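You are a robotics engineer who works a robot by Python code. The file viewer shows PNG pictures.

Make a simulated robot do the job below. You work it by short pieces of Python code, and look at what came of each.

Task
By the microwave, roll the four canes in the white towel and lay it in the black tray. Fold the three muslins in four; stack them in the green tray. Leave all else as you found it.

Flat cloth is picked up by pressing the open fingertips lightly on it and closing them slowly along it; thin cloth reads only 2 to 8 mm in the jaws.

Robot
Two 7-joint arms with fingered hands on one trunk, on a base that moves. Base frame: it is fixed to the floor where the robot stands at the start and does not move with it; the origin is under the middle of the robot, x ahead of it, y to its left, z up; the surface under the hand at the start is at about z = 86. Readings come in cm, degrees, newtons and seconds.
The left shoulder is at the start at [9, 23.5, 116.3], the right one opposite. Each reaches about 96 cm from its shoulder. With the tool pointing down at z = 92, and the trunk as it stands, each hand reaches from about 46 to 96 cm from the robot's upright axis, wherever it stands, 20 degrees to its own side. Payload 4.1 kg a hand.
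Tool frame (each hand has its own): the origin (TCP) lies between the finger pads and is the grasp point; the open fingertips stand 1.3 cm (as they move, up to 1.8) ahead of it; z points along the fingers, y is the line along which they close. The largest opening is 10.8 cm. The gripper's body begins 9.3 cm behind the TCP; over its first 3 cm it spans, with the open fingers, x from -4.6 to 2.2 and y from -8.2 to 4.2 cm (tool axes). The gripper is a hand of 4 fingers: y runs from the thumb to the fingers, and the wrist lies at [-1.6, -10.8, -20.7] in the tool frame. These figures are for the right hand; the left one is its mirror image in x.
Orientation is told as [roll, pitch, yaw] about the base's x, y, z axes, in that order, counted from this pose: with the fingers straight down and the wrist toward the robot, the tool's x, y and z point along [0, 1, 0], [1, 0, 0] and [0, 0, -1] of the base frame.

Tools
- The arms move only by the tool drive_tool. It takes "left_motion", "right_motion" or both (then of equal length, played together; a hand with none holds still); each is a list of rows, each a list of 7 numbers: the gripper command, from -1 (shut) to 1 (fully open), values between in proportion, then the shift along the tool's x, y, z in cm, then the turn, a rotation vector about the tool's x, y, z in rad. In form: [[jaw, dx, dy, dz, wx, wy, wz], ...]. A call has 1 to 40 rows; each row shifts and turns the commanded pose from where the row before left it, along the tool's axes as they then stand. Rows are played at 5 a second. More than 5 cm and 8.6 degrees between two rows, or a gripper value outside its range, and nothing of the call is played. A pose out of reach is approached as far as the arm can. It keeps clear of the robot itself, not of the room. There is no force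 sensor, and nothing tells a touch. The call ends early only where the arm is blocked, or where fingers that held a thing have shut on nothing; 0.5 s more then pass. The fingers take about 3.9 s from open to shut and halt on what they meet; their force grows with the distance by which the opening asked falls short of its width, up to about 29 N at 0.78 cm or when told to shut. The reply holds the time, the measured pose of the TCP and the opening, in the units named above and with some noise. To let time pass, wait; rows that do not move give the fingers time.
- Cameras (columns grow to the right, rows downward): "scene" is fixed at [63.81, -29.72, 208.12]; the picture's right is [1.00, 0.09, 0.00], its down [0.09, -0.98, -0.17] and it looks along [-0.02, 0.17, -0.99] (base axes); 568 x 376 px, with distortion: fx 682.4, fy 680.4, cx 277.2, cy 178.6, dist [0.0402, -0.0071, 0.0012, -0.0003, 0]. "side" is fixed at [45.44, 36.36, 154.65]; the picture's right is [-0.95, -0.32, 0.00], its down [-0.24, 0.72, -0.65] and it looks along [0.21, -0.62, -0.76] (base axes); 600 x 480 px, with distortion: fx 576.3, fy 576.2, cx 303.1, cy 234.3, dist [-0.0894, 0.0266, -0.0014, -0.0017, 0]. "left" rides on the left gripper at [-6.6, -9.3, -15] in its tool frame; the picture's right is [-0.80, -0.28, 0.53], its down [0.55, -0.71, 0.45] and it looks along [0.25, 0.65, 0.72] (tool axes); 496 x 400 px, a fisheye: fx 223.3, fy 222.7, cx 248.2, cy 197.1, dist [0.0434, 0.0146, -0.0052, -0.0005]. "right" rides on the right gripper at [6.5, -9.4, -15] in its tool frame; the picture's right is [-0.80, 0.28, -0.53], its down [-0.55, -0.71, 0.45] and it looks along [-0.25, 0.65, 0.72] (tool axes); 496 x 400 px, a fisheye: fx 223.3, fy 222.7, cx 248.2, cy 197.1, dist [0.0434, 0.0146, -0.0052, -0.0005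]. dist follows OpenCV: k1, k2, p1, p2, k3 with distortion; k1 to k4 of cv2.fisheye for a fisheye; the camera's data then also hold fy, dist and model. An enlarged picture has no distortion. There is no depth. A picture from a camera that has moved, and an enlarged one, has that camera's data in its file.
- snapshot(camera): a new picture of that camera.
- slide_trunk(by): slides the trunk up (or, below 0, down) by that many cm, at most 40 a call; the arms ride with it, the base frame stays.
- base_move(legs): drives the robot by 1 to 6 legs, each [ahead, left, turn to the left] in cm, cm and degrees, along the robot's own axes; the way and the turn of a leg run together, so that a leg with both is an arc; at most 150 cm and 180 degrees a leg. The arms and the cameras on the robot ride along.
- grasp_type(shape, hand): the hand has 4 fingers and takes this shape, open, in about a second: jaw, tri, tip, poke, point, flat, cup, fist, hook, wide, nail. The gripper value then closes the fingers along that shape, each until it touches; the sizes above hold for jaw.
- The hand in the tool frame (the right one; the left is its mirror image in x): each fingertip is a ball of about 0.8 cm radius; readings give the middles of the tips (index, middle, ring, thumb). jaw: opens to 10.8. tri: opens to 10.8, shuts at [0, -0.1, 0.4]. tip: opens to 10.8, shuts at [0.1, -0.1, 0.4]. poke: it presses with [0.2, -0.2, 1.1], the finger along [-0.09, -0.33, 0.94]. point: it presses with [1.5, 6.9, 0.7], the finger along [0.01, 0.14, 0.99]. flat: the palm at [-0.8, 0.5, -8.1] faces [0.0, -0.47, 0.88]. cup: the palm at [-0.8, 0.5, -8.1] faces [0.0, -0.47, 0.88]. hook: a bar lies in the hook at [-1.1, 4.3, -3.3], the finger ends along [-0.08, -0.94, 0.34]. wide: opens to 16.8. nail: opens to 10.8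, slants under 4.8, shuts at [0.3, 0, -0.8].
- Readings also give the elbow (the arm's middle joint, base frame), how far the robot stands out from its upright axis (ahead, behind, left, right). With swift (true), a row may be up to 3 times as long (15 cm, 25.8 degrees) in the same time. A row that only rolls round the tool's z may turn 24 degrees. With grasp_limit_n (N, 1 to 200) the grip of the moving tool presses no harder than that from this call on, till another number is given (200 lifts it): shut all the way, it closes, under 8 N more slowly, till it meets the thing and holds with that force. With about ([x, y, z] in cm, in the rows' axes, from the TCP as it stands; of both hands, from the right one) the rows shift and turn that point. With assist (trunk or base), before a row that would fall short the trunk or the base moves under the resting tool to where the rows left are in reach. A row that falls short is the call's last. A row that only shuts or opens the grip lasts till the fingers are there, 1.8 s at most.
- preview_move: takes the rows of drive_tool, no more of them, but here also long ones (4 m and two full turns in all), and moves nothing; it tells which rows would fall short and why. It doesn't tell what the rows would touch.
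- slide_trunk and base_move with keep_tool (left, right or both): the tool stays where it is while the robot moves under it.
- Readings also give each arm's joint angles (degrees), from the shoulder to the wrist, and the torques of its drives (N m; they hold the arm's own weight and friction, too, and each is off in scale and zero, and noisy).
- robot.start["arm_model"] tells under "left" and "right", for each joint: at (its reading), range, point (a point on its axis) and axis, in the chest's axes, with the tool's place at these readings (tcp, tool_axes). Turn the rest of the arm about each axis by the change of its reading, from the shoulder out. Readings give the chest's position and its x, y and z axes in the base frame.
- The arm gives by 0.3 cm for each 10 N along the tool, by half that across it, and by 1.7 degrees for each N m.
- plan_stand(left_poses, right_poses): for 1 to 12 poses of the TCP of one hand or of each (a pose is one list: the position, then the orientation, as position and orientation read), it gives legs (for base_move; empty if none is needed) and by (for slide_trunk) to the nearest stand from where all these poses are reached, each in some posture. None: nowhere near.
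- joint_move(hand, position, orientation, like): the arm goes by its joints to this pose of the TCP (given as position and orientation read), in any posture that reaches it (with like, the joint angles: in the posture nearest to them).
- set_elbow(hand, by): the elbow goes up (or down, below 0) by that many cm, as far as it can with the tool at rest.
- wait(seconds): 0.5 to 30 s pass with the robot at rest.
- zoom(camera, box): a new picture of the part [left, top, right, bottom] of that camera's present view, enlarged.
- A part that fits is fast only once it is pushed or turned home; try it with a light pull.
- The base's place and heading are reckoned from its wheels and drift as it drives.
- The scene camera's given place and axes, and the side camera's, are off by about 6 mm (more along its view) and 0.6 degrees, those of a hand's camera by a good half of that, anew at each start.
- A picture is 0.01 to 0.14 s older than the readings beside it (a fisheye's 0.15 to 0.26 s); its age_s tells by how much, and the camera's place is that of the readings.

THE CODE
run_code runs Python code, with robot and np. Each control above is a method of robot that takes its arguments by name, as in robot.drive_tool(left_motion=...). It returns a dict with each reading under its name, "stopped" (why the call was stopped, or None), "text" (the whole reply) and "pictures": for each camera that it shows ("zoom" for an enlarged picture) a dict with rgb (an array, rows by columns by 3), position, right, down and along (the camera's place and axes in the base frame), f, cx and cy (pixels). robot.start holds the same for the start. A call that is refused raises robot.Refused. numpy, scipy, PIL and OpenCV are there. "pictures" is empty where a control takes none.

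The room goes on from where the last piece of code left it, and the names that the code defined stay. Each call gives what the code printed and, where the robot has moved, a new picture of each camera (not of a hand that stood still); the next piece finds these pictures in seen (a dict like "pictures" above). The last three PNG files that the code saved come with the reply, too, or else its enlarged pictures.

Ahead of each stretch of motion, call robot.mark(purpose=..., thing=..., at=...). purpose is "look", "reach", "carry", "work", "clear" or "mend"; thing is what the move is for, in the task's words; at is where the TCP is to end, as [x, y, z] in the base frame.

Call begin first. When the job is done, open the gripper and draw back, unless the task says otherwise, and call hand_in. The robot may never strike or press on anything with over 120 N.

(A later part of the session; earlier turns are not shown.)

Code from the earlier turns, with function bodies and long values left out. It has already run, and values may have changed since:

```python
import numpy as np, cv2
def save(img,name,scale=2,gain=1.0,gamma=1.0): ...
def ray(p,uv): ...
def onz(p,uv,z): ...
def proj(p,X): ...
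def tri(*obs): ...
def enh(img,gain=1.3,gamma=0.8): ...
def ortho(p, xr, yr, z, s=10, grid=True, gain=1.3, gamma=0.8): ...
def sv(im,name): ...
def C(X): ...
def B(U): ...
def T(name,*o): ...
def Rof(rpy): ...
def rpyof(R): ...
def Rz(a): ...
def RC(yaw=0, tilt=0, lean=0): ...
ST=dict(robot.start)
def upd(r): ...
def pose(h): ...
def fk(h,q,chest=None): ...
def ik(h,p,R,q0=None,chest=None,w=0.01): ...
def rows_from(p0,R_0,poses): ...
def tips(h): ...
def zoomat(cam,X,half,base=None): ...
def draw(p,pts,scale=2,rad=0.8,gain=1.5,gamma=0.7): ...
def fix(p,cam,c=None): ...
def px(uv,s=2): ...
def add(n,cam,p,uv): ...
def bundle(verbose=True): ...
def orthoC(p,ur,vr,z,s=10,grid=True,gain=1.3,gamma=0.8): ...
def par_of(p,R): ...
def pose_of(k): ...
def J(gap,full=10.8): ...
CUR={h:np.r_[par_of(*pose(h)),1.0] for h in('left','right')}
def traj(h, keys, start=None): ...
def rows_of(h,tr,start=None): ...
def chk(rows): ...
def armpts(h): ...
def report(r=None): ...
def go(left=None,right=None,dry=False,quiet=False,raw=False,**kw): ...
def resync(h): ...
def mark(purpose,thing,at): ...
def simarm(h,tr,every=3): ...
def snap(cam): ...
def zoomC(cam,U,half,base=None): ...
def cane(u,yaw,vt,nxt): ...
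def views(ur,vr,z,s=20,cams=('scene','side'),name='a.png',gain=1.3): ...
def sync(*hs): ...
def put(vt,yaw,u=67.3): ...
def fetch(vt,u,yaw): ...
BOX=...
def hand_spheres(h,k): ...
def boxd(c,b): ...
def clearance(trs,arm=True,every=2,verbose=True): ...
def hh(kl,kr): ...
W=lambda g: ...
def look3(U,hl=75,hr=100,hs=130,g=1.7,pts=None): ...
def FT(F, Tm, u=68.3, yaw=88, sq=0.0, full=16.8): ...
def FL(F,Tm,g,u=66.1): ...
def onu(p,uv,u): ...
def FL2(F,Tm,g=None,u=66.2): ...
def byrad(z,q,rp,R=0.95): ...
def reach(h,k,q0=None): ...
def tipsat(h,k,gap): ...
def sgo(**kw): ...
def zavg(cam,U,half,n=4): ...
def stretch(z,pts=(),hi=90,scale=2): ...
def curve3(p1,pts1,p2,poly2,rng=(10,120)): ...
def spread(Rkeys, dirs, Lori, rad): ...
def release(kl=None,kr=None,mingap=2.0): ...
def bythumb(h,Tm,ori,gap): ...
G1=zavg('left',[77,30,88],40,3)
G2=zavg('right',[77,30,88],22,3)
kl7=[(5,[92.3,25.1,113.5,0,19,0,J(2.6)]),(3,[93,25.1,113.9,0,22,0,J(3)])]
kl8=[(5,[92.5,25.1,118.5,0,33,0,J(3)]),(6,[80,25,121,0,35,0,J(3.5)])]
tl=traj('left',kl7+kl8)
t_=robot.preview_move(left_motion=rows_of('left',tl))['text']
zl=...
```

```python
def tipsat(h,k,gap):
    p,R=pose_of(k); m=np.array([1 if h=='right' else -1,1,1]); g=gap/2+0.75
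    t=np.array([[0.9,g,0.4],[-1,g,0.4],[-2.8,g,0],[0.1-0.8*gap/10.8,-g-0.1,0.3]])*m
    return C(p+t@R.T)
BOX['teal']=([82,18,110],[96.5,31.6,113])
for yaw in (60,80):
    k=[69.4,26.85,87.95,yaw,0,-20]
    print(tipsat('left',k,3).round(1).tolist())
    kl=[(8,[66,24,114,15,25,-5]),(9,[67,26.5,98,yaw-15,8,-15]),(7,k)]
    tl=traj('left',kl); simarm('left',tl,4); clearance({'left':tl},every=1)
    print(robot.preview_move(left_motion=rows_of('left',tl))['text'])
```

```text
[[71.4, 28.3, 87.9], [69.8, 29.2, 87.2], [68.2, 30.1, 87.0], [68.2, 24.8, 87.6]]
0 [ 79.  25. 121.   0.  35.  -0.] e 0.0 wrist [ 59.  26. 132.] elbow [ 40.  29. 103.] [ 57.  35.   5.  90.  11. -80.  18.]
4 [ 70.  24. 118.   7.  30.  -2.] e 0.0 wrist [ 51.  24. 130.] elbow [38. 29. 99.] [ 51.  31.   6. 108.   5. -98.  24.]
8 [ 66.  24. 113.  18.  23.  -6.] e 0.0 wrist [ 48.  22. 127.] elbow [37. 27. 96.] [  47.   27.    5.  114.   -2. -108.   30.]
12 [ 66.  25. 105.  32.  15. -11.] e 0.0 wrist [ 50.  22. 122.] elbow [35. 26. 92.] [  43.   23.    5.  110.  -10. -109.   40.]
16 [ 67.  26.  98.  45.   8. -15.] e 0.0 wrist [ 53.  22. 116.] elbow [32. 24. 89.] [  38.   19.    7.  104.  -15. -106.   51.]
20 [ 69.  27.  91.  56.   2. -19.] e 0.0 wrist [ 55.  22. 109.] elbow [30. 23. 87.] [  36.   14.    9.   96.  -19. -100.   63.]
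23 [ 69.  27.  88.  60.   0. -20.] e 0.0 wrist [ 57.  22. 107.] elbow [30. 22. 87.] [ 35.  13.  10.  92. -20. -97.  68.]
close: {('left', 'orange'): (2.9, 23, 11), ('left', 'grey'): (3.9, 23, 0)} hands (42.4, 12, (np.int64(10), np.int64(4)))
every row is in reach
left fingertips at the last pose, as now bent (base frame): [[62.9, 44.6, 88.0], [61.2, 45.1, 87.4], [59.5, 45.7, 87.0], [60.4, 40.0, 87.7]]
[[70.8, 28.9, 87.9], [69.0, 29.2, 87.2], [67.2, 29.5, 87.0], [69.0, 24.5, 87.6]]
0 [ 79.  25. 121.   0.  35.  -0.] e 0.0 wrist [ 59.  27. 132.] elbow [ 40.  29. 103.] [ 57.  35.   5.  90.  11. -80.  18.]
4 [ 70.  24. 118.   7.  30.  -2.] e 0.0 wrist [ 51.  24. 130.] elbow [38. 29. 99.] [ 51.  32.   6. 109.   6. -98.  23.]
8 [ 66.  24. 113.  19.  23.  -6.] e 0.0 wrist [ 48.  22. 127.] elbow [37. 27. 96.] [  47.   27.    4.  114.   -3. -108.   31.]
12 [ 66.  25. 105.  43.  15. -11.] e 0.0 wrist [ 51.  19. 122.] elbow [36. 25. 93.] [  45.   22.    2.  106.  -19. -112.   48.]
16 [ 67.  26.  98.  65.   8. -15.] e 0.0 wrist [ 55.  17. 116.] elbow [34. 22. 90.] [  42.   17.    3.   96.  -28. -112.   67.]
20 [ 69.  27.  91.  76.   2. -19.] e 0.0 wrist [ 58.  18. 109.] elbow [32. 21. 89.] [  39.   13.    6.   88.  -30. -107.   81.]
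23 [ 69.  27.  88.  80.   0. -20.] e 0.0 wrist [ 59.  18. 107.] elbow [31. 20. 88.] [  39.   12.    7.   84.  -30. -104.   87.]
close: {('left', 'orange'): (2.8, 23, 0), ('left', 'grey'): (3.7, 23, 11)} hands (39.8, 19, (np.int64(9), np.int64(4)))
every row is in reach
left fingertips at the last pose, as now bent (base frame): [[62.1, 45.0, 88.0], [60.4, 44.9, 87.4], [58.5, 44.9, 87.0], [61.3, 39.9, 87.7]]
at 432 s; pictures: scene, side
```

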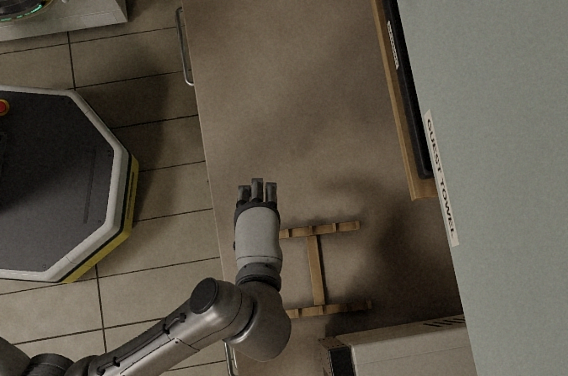

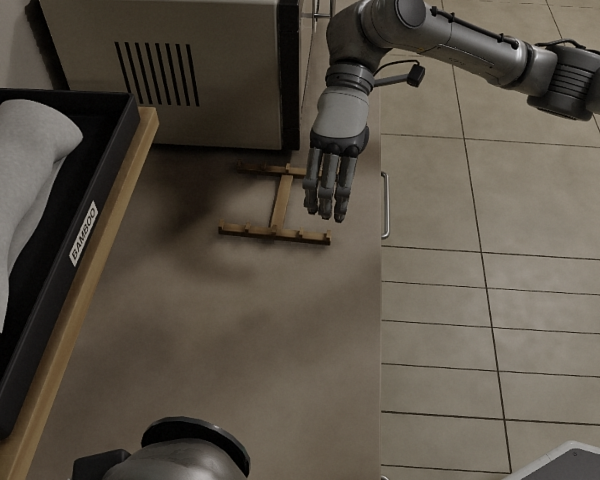

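```python
sync('left')
kl=[(8,[66.5,24,114,18,25,-5,J(3.5)]),(12,[68.8,26.8,94.5,80,2,-19,J(3.2)])]
tl=traj('left',kl); clearance({'left':tl},every=1); print(chk(rows_of('left',tl)))
t_=robot.preview_move(left_motion=rows_of('left',tl))['text']; print(t_)
if 'every row is in reach' in t_:
    mark('reach','grey muslin',[68.8,26.8,94.5])
    sgo(left=kl,grasp_limit_n=200)
    G4=zavg('left',[70,27,88],50,2); sv(stretch(G4,tips('left'),hi=150),'a.png')
    l=fix(snap('left'),'left'); sv(stretch(l,hi=150),'b.png')
    G5=zavg('right',[70,27,89],21,2); sv(stretch(G5,tips('left'),hi=130),'c.png')
```

```text
close: {} hands (39.7, 19, (np.int64(9), np.int64(4)))
(np.float64(2.72), np.float64(7.35))
every row is in reach
left fingertips at the last pose, as now bent (base frame): [[61.5, 45.1, 94.4], [59.8, 45.0, 93.8], [57.9, 45.0, 93.5], [60.7, 39.9, 93.9]]
t 436.5 wall 5.3 stopped None
left [ 68.9  26.9  94.4  79.9   2.4 -19.3] err [ 0.14  0.1  -0.06 -0.1   0.4  -0.3 ] gap 3.17 elbow [34. 17. 91.] q [44.9, 9.4, 13.1, 86.4, -38.8, -106.9, 76.5]
right [ 52.9 -29.   98.1  79.9  21.8  -0.1] err [-0.06 -0.01  0.1  -0.1  -0.2  -0.1 ] gap 4.27 elbow [ 18. -52. 104.] q [55.5, 43.8, -26.3, 86.0, 111.5, -80.0, -50.0]
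at 436 s; pictures: scene, left, side, a.png, b.png, c.png
```

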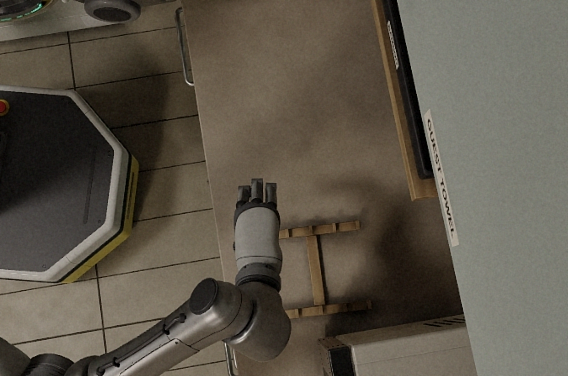

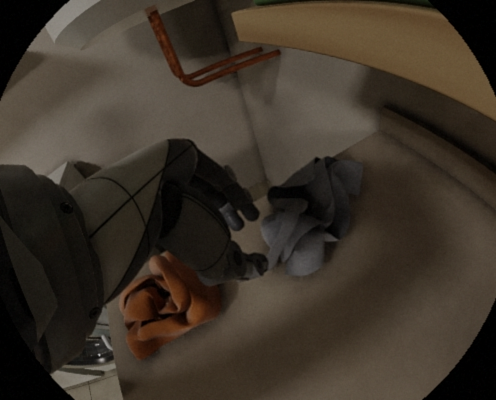

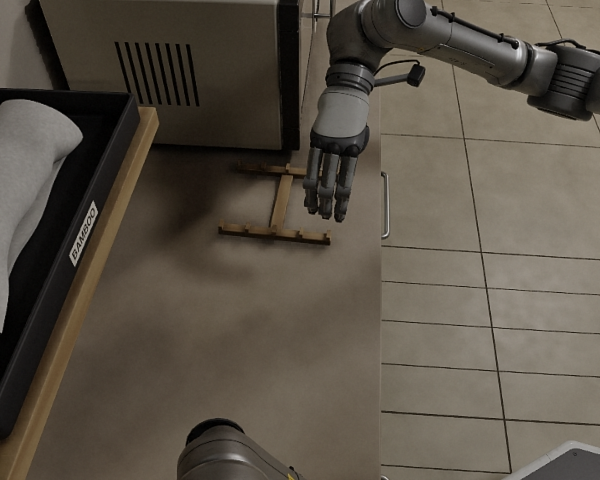

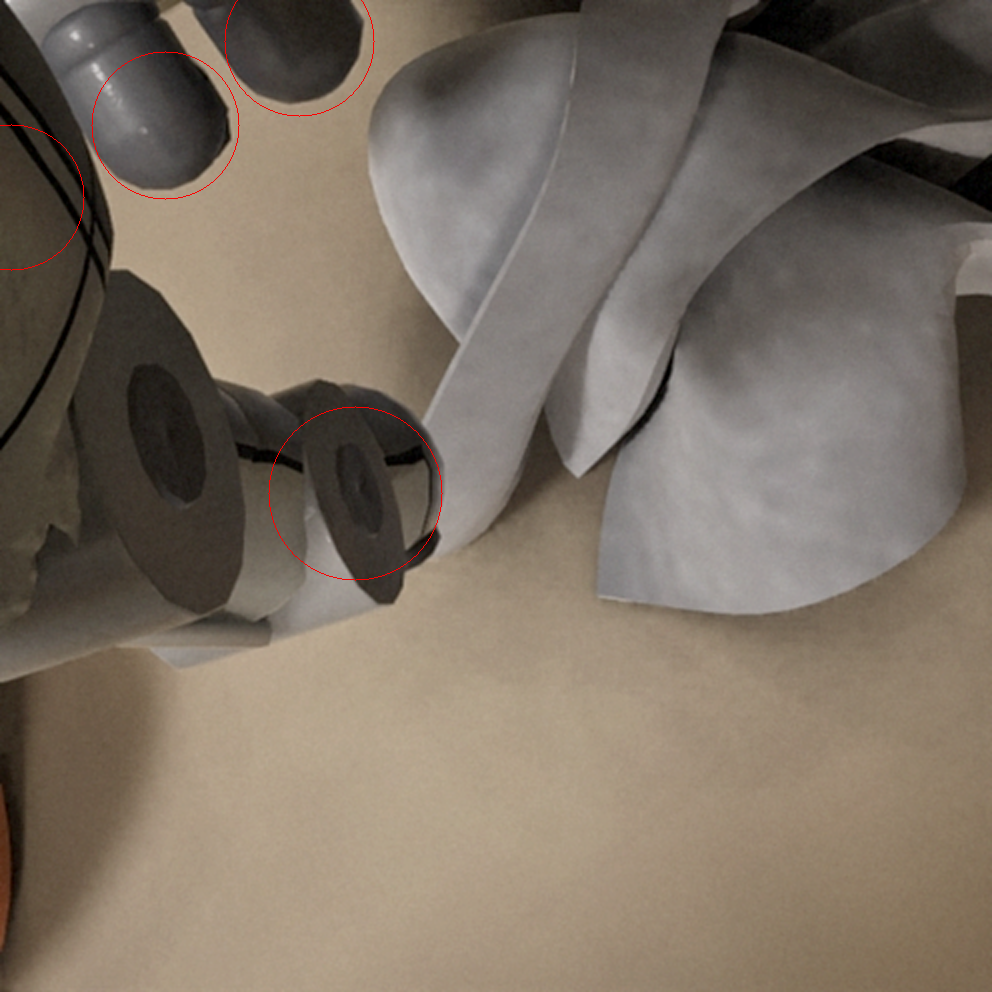

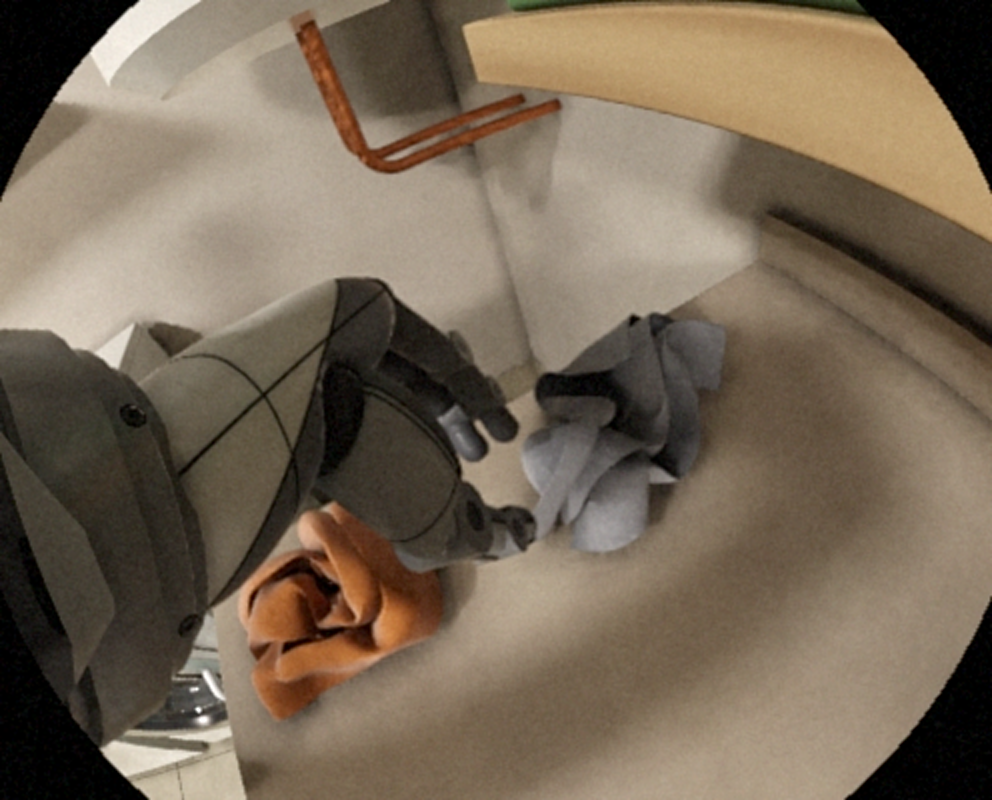

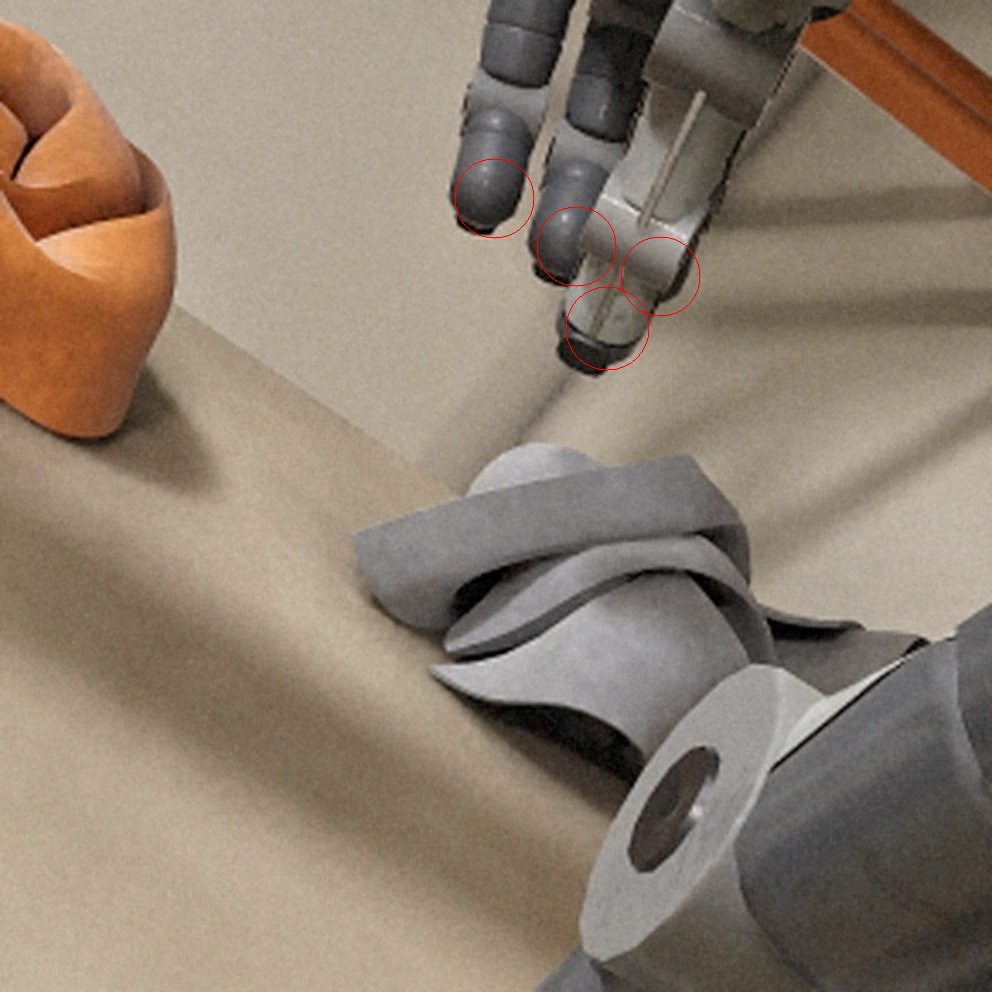

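```python
T('second',(G4,px([598,596])),(G1,px([760,696]))); T('second',(G4,px([598,596])),(G5,px([430,670])))
T('mid tip',(G4,px([580,477])),(G1,px([683,680]))); T('mid tip',(G4,px([580,477])),(G5,px([445,650])))
print('top edge'); curve3(G4,[(425,420),(462,345),(500,280),(545,190)],G5,[(352,538),(450,503),(560,478),(690,455)],rng=(12,35))
print('lower edge'); curve3(G4,[(410,570),(445,555),(490,527),(520,470)],G5,[(352,538),(365,580),(400,620),(440,632),(455,600),(500,570)],rng=(12,35))
O3=zavg('left',[57,30,88],55,3); sv(stretch(O3,hi=130),'a.png')
```

```text
second [62.48 41.26 86.46] ctr [70.47 25.29 86.46] [0.09, 0.09]
second [62.46 41.5  86.08] ctr [70.51 25.53 86.08] [0.07, 0.07]
mid tip [62.78 42.93 86.17] ctr [71.16 26.84 86.17] [0.07, 0.07]
mid tip [62.7  43.04 86.14] ctr [71.11 26.97 86.14] [0.12, 0.12]
top edge
(425, 420) [69.7 27.1 89.4] px err 0.4
(462, 345) [70.4 27.3 90.1] px err 0.4
(500, 280) [71.2 27.4 90.8] px err 0.3
(545, 190) [72.1 27.7 91.5] px err 0.4
lower edge
(410, 570) [68.7 26.9 86.4] px err 0.5
(445, 555) [69.2 26.9 86.4] px err 0.1
(490, 527) [69.9 27.  86.2] px err 0.1
(520, 470) [70.5 26.8 87.4] px err 0.1
at 436 s; pictures: a.png
```

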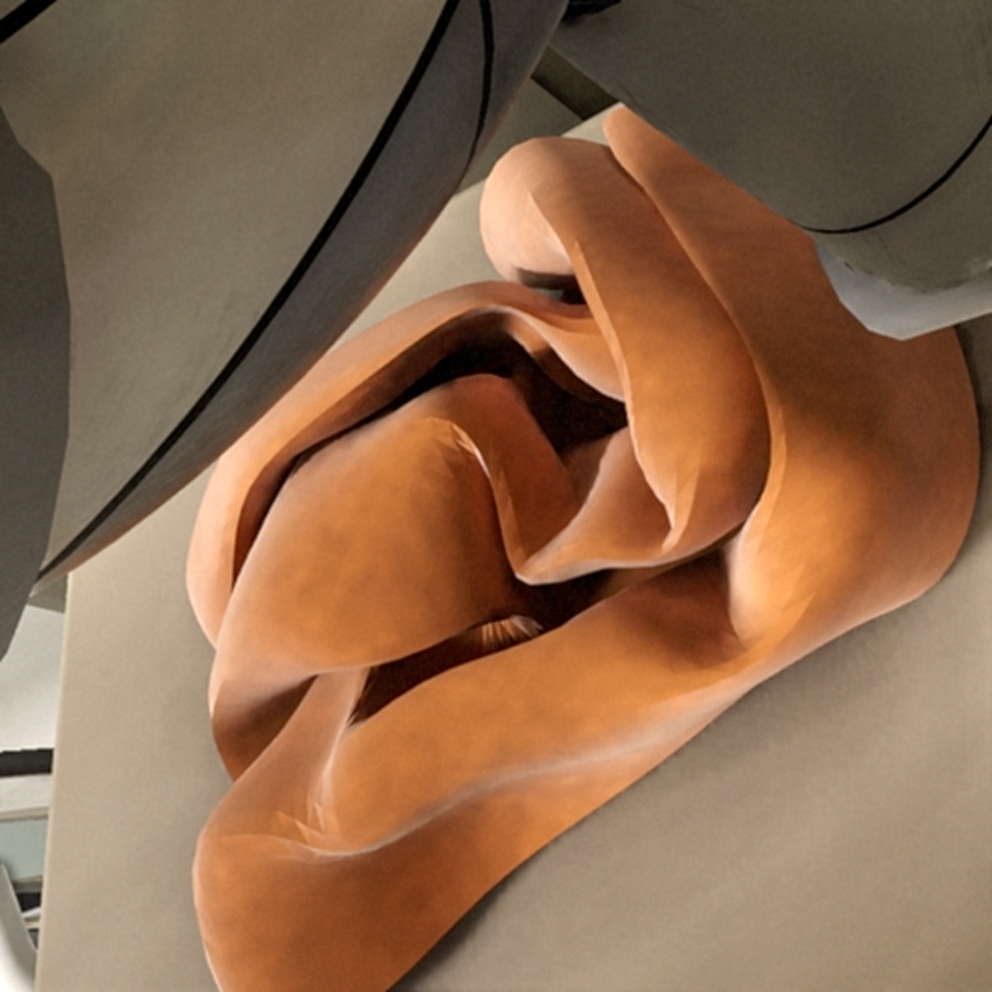

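```python
k=[69.35,26.85,88.0,84,0,-20]
mark('reach','grey muslin',k)
sgo(left=[(6,k+[J(3.0)]),(6,k+[-1]),(2,k+[-1])],grasp_limit_n=14)
print(ST['left_fingertips'],C(tips('left')).round(1))
G4=zavg('left',[70,27,88],60,1); sv(stretch(G4,tips('left'),hi=150),'a.png')
G5=zavg('right',[70,27,89],21,2); sv(stretch(G5,tips('left'),hi=130),'c.png')
```

```text
t 440.8 wall 19.9 stopped None
left [ 69.5  27.   88.   83.9   0.6 -20.1] err [ 0.15  0.13 -0.03 -0.1   0.6  -0.1 ] gap 0.62 elbow [31. 17. 89.] q [41.2, 6.9, 14.5, 81.8, -39.5, -101.1, 84.7]
right [ 53.  -29.   98.1  79.9  21.8  -0.1] err [-0.05 -0.02  0.09 -0.1  -0.2  -0.1 ] gap 4.27 elbow [ 18. -52. 104.] q [55.5, 43.8, -26.3, 85.9, 111.5, -80.0, -50.1]
[[-0.9, 1.05, 0.3], [0.98, 0.65, 0.19], [2.78, 0.6, 0.11], [-0.18, -0.3, 0.0]] [[70.6 27.9 88. ]
 [68.7 27.7 87.5]
 [67.  27.9 86.9]
 [69.6 26.7 88. ]]
at 441 s; pictures: scene, left, side, a.png, c.png
```

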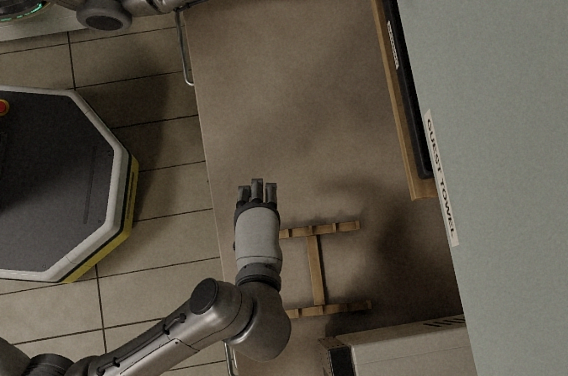

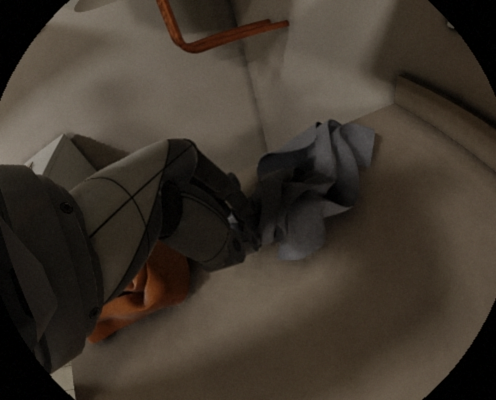

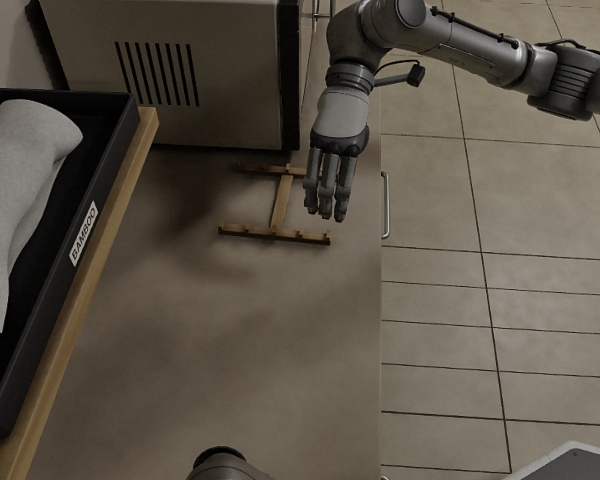

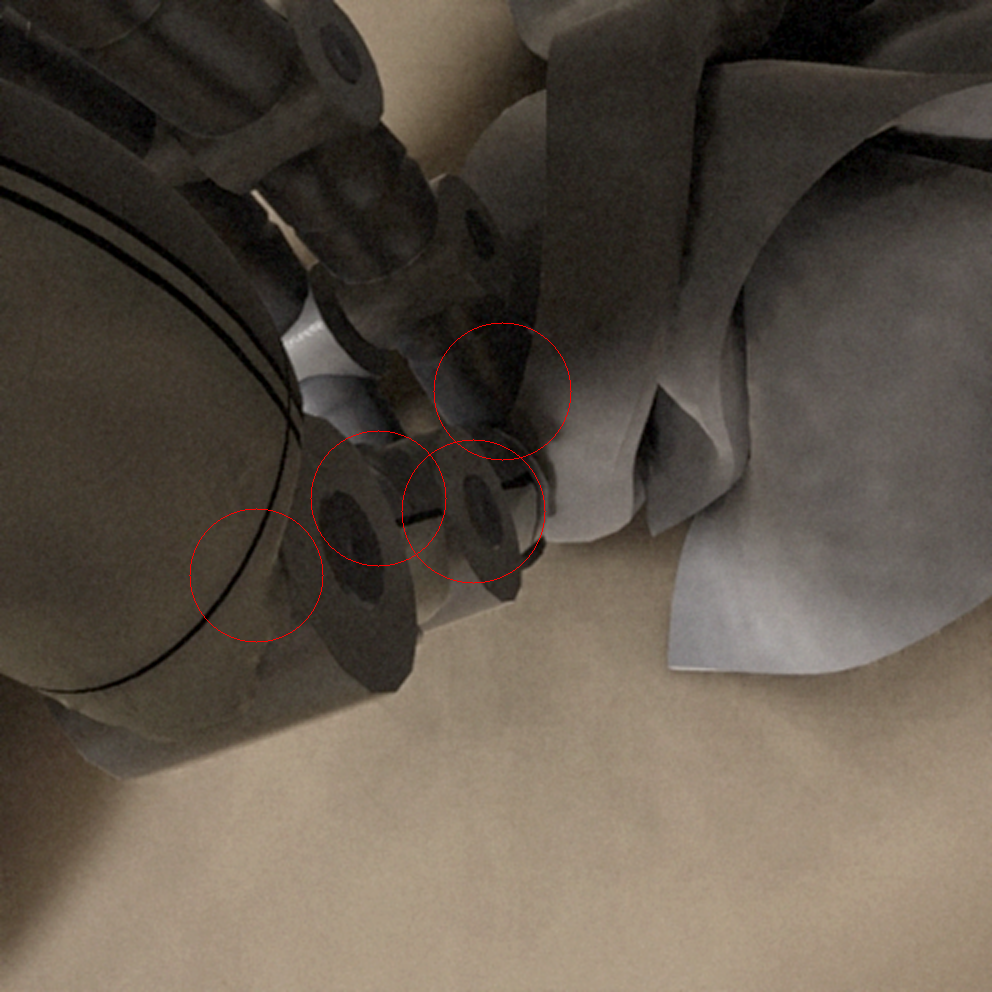

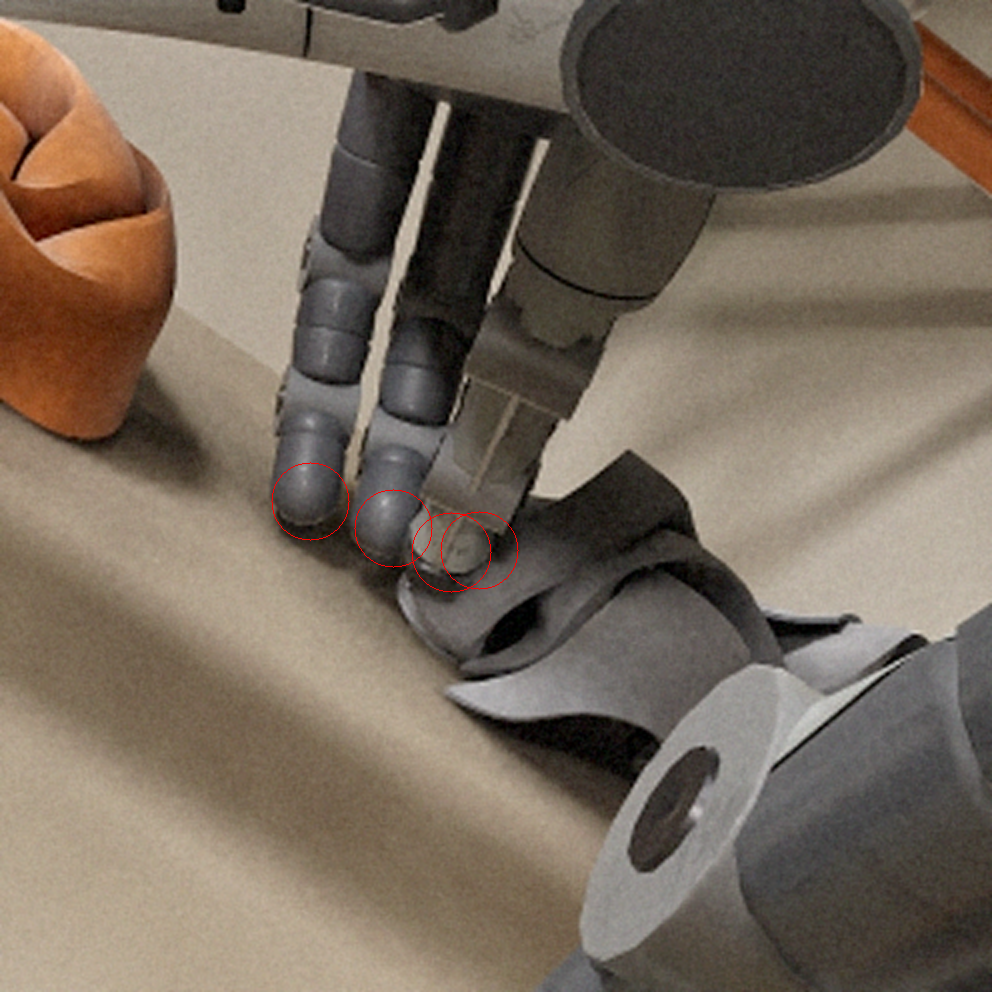

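```python
mark('carry','grey muslin',[70,22,100])
sgo(left=[(10,[70,23,100,62,8,-10])])
print(ST['left_fingertips'])
G4=zavg('left',[72,25,95],100,1); sv(stretch(G4,tips('left'),hi=150),'a.png')
G5=zavg('right',[72,24,96],30,2); sv(stretch(G5,tips('left'),hi=130),'c.png')
```

```text
t 443.9 wall 11.4 stopped stopped in row 10 (left hand): the held thing left the tool; the commanded pose is now the measured one
time: 443.9
left_position: [62.68, 38.99, 99.87]
left_orientation: [-10.0, -8.3, 75.9]
left_finger_gap: 0.0
left_shape: jaw
left_fingertips: [[-0.87, 0.31, 0.51], [0.95, 0.27, 0.43], [2.81, 0.45, 0.12], [-0.22, -0.59, 0.24]]
left_joint angles: [50.5, 11.9, 7.3, 85.2, -35.3, -109.2, 59.7]
left_joint torques: [24.63, 6.31, 2.14, 6.48, -1.04, 0.82, 0.2]
left_elbow: [31.1, 25.0, 94.0]
right_position: [58.32, -15.66, 98.09]
right_orientation: [-0.1, -21.8, 93.6]
right_finger_gap: 4.27
right_shape: jaw
right_fingertips: [[0.78, 3.0, 0.42], [-0.9, 3.03, 0.47], [-2.83, 3.13, 0.12], [-0.27, -2.95, 0.29]]
right_joint angles: [55.5, 43.8, -26.3, 86.0, 111.5, -80.0, -50.1]
right_joint torques: [23.12, 8.19, 8.87, 4.13, 0.39, 0.58, 0.23]
right_elbow: [30.1, -46.2, 104.1]
left joints allow a turn about the tool's z of: [270.0, -110.0]
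trunk travel left (down, up): [-65.8, 28.2]
robot x, y, heading: [-9.19, -2.21, 0.1]
stands out: [75.0, 29.0, 46.0, 53.0]
chest position: [-8.46, -2.26, 115.06]
chest axes: [[1.0, 0.0007, -0.005], [-0.0007, 1.0, 0.0004], [0.005, -0.0004, 1.0]]
stopped in row 10 (left hand): the held thing left the tool; the commanded pose is now the measured one
left [ 70.1  23.   99.9  62.2   8.3 -10. ] err [ 0.13  0.04 -0.13  0.2   0.3   0.  ] gap 0.0 elbow [36. 17. 94.] q [50.5, 11.9, 7.3, 85.2, -35.3, -109.2, 59.7]
right [ 53.  -29.   98.1  79.9  21.8  -0.1] err [-0.05 -0.03  0.09 -0.1  -0.2  -0.1 ] gap 4.27 elbow [ 18. -52. 104.] q [55.5, 43.8, -26.3, 86.0, 111.5, -80.0, -50.1]
EXC stopped
[[-0.87, 0.31, 0.51], [0.95, 0.27, 0.43], [2.81, 0.45, 0.12], [-0.22, -0.59, 0.24]]
at 444 s; pictures: scene, left, side, a.png, c.png
```

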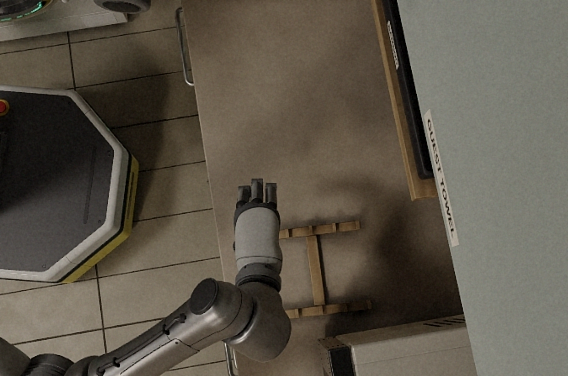

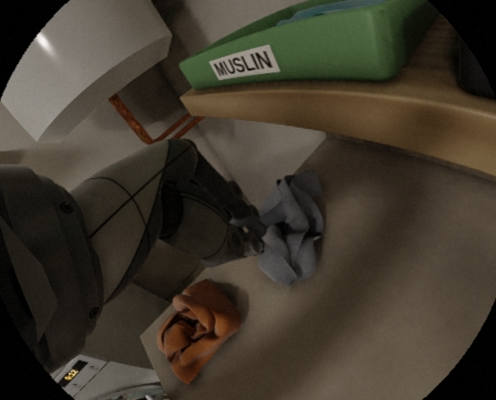

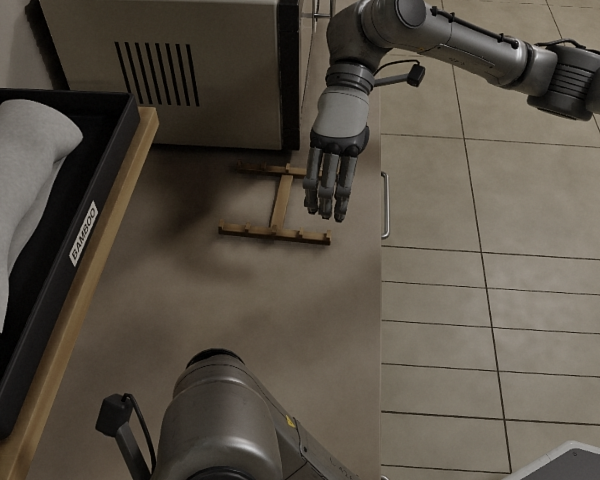

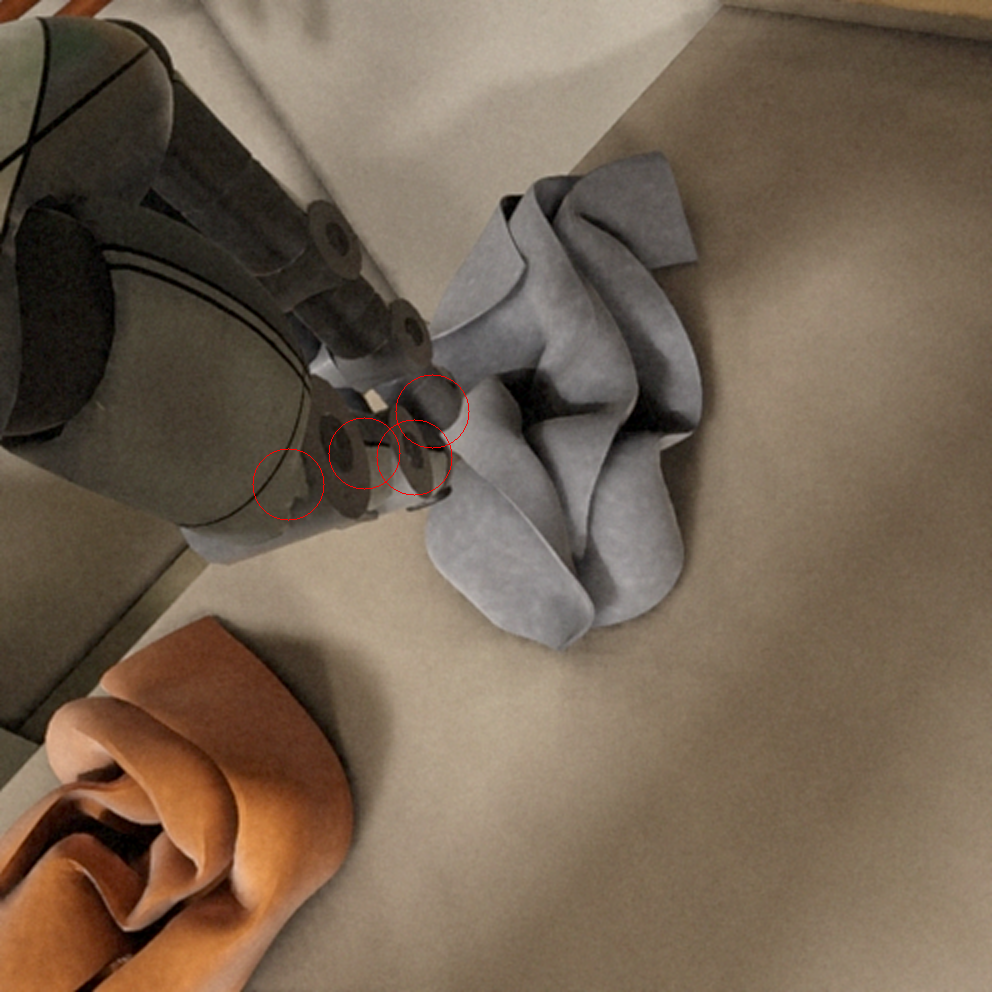

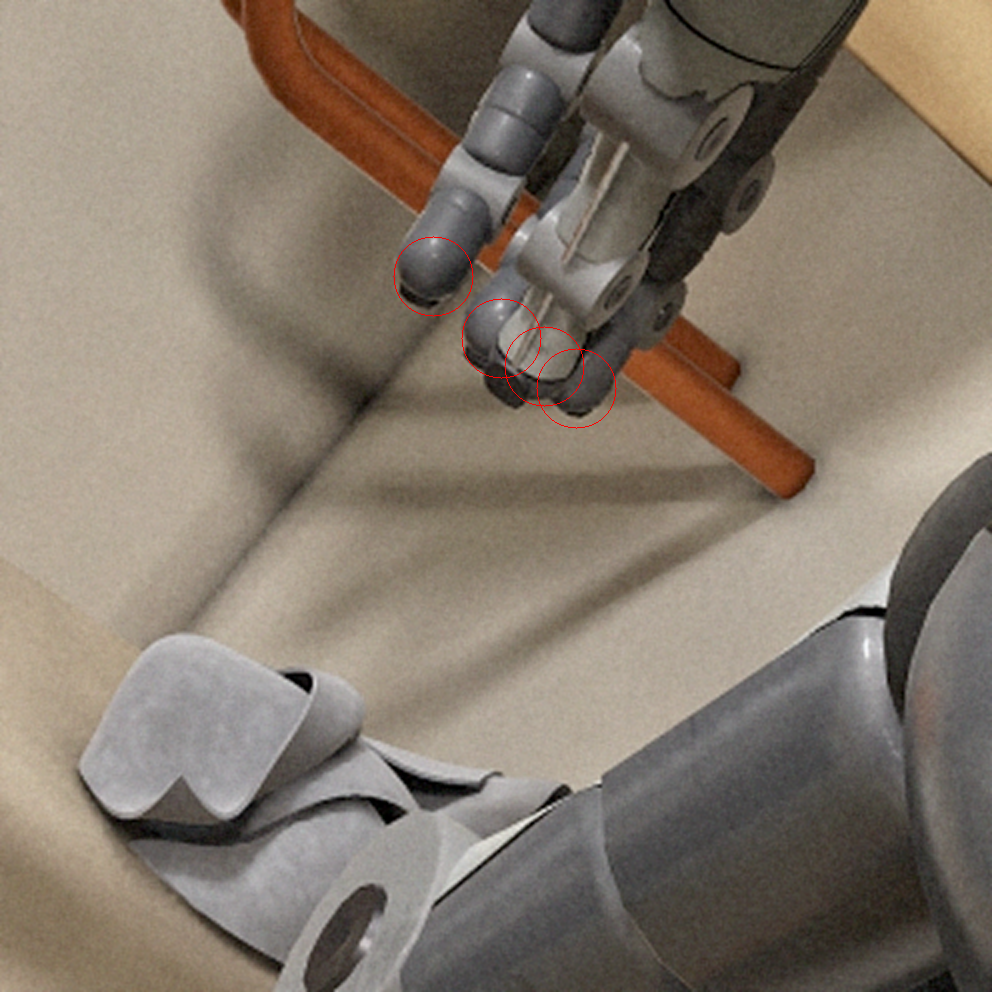

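```python
sync('left'); CUR['left'][6]=-1
G6=zavg('left',[72,26,88.5],42,4); sv(stretch(G6,hi=120),'a.png')
G7=zavg('right',[72,26,89],17,4); sv(stretch(G7,hi=130),'c.png')
G8=zavg('left',[80,30,89],42,4); sv(stretch(G8,hi=110),'b.png')
```

```text
at 444 s; pictures: a.png, c.png, b.png
```

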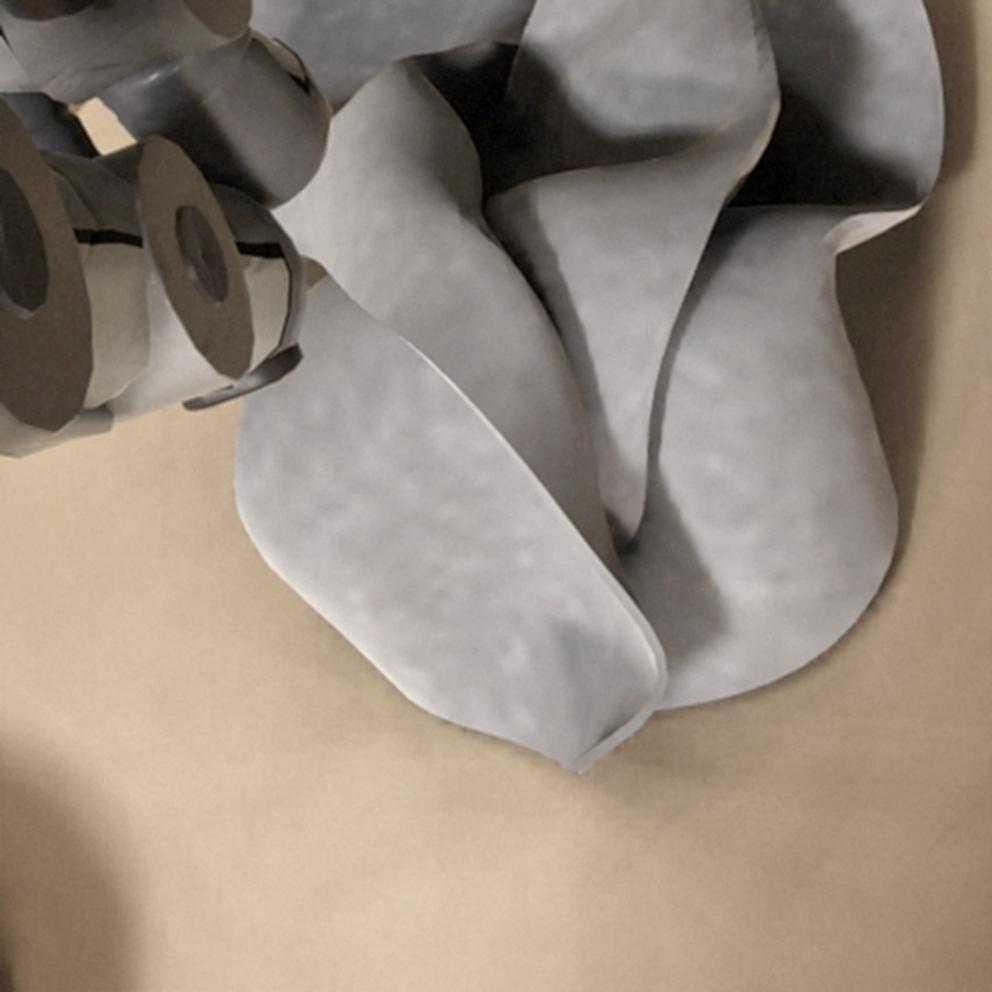

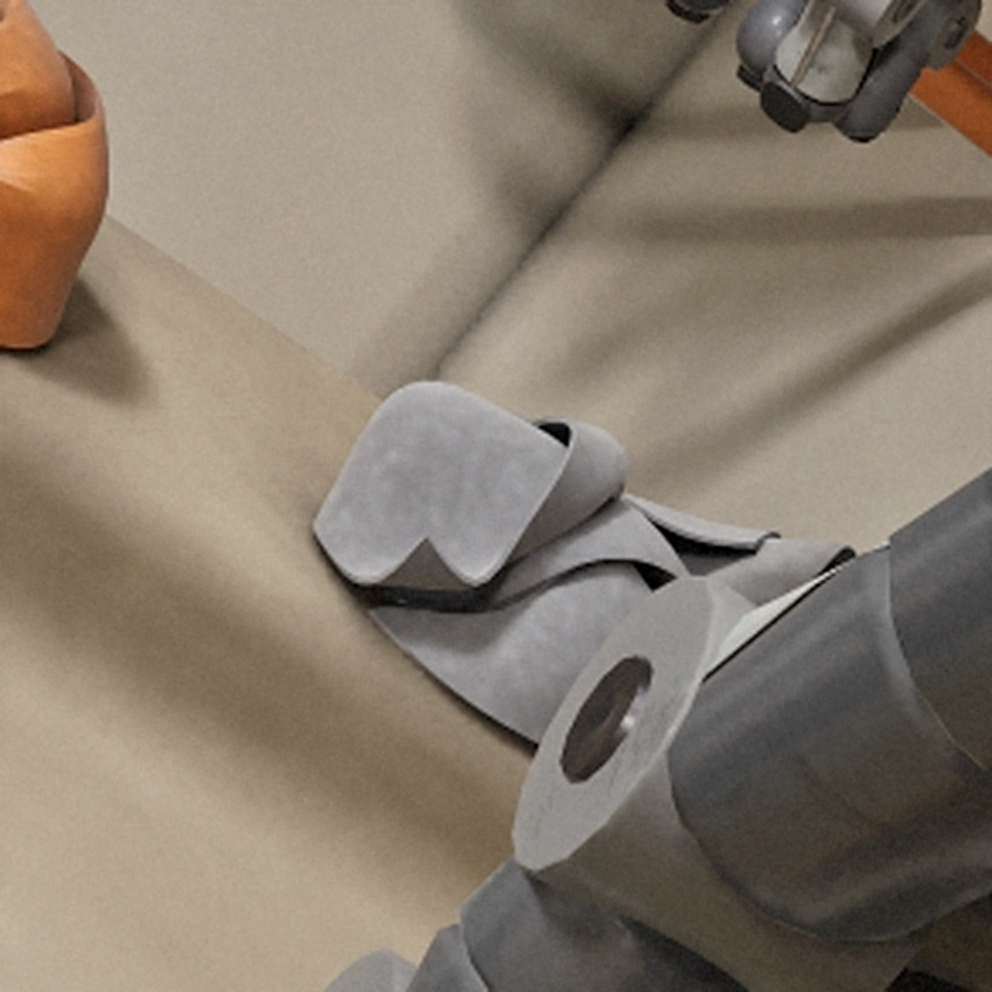

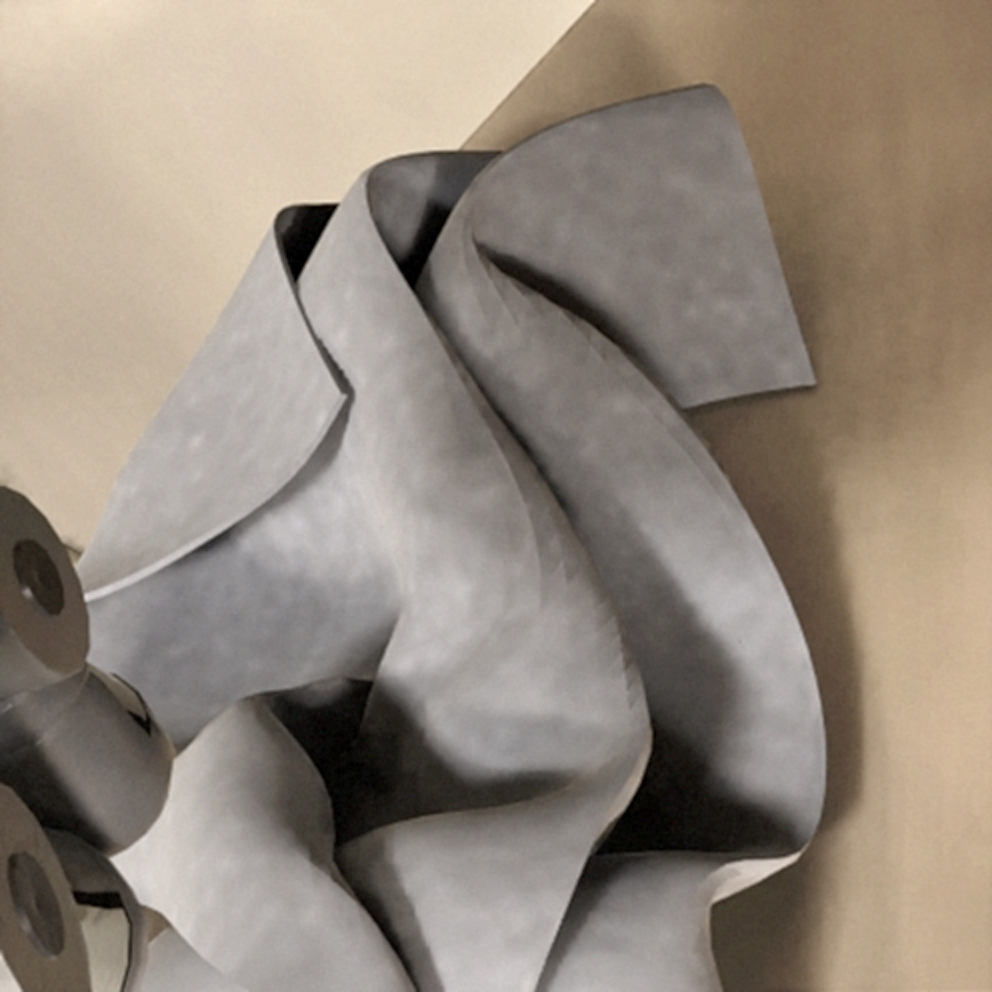

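```python
T('tip',(G6,px([582,770])),(G7,px([428,540])))
print('edge far'); curve3(G6,[(615,745),(650,715),(666,685),(655,640),(615,585),(560,515),(500,440),(430,360)],G7,[(428,540),(450,565),(478,585),(500,570),(535,512),(568,455),(570,428)],rng=(12,40))
print('edge near'); curve3(G6,[(560,762),(530,745),(470,728),(420,703)],G7,[(428,540),(400,565),(365,585),(340,570),(315,527)],rng=(12,40))
T('near kink',(G6,px([415,700])),(G7,px([315,527])))
T('top',(G6,px([245,520])),(G7,px([415,383])))
T('corner c',(G8,px([348,398])),(G7,px([775,535])))
T('corner c',(G8,px([348,398])),(G1,px([272,275])))
T('corner d',(G8,px([815,383])),(G1,px([388,125])))
print(C(G6['position']),C(G7['position']))
```

```text
tip [62.53 38.47 88.45] ctr [69.86 22.57 88.45] [0.06, 0.06]
edge far
(615, 745) [70.4 22.5 88.3] px err 0.1
(650, 715) [70.6 21.4 90.4] px err 0.1
(666, 685) [71.2 22.2 88.8] px err 0.4
(655, 640) [71.5 22.7 88.7] px err 3.4
(615, 585) [71.8 23.6 88.4] px err 0.3
(560, 515) [72.  24.3 89.1] px err 0.2
(500, 440) [72.6 26.8 86.9] px err 0.2
(430, 360) [72.3 26.1 90.6] px err 0.1
edge near
(560, 762) [69.9 23.3 87.4] px err 0.1
(530, 745) [69.9 24.1 86.5] px err 0.5
(470, 728) [69.6 25.  86.3] px err 0.3
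(420, 703) [69.4 25.8 86.2] px err 0.4
near kink [61.15 41.52 86.32] ctr [69.24 25.86 86.32] [0.17, 0.17]
top [60.97 43.01 89.53] ctr [69.42 27.35 89.53] [0.07, 0.07]
corner c [70.09 50.01 90.05] ctr [79.94 31.99 90.05] [0.01, 0.01]
corner c [70.52 51.1  89.05] ctr [80.62 32.94 89.05] [0.17, 0.17]
corner d [75.7  48.02 86.47] ctr [84.92 28.73 86.47] [0.12, 0.12]
[ 67.82  10.55 114.65] [ 43.67 -41.98 108.42]
at 444 s; pictures: none, as the robot has not moved
```

```python
k=[70.2,27.3,88.7,68,0,-12]
print(tipsat('left',k,5).round(1).tolist())
mark('mend','grey muslin',k)
ok=release(kl=[(7,[70.0,26.5,94,66,4,-11,J(5)])],mingap=3)
if ok:
    sgo(left=[(5,k+[J(5)]),(9,k+[-1]),(2,k+[-1])],grasp_limit_n=200)
    print(ST['left_fingertips'])
    mark('carry','grey muslin',[69,22,102])
    sgo(left=[(10,[69,22,102,50,10,-6])])
    G4=zavg('left',[72,25,95],100,1); sv(stretch(G4,tips('left'),hi=150),'a.png')
    G5=zavg('right',[72,24,96],30,2); sv(stretch(G5,tips('left'),hi=130),'c.png')
```

```text
[[72.3, 30.0, 88.5], [70.6, 30.6, 88.1], [68.9, 31.3, 88.1], [68.8, 24.3, 88.4]]
{'left': 3.41}
t 450.7 wall 22.8 stopped None
left [ 70.2  27.3  88.7  67.9   0.3 -11.9] err [ 0.02  0.04  0.01 -0.1   0.3   0.1 ] gap 0.84 elbow [33. 18. 90.] q [42.7, 10.2, 14.7, 81.8, -31.6, -101.1, 67.0]
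right [ 53.  -29.   98.1  79.9  21.8  -0.1] err [-0.04 -0.01  0.09 -0.1  -0.2  -0.1 ] gap 4.27 elbow [ 18. -52. 104.] q [55.5, 43.8, -26.3, 85.9, 111.5, -80.0, -50.1]
[[-0.87, 1.28, 0.42], [1.01, 1.13, 0.37], [2.78, 0.83, -0.01], [-0.22, 0.05, -0.02]]
t 453.3 wall 17.7 stopped None
left [ 69.   22.  102.   50.1  10.   -6.1] err [ 0.04  0.03  0.03  0.1   0.   -0.1 ] gap 0.17 elbow [36. 17. 94.] q [50.5, 12.8, 6.0, 90.8, -31.5, -110.2, 48.0]
right [ 53.  -29.   98.1  79.9  21.8  -0.1] err [-0.05 -0.03  0.09 -0.1  -0.2  -0.1 ] gap 4.27 elbow [ 18. -52. 104.] q [55.5, 43.8, -26.3, 86.0, 111.5, -80.0, -50.1]
at 454 s; pictures: scene, left, side, a.png, c.png
```

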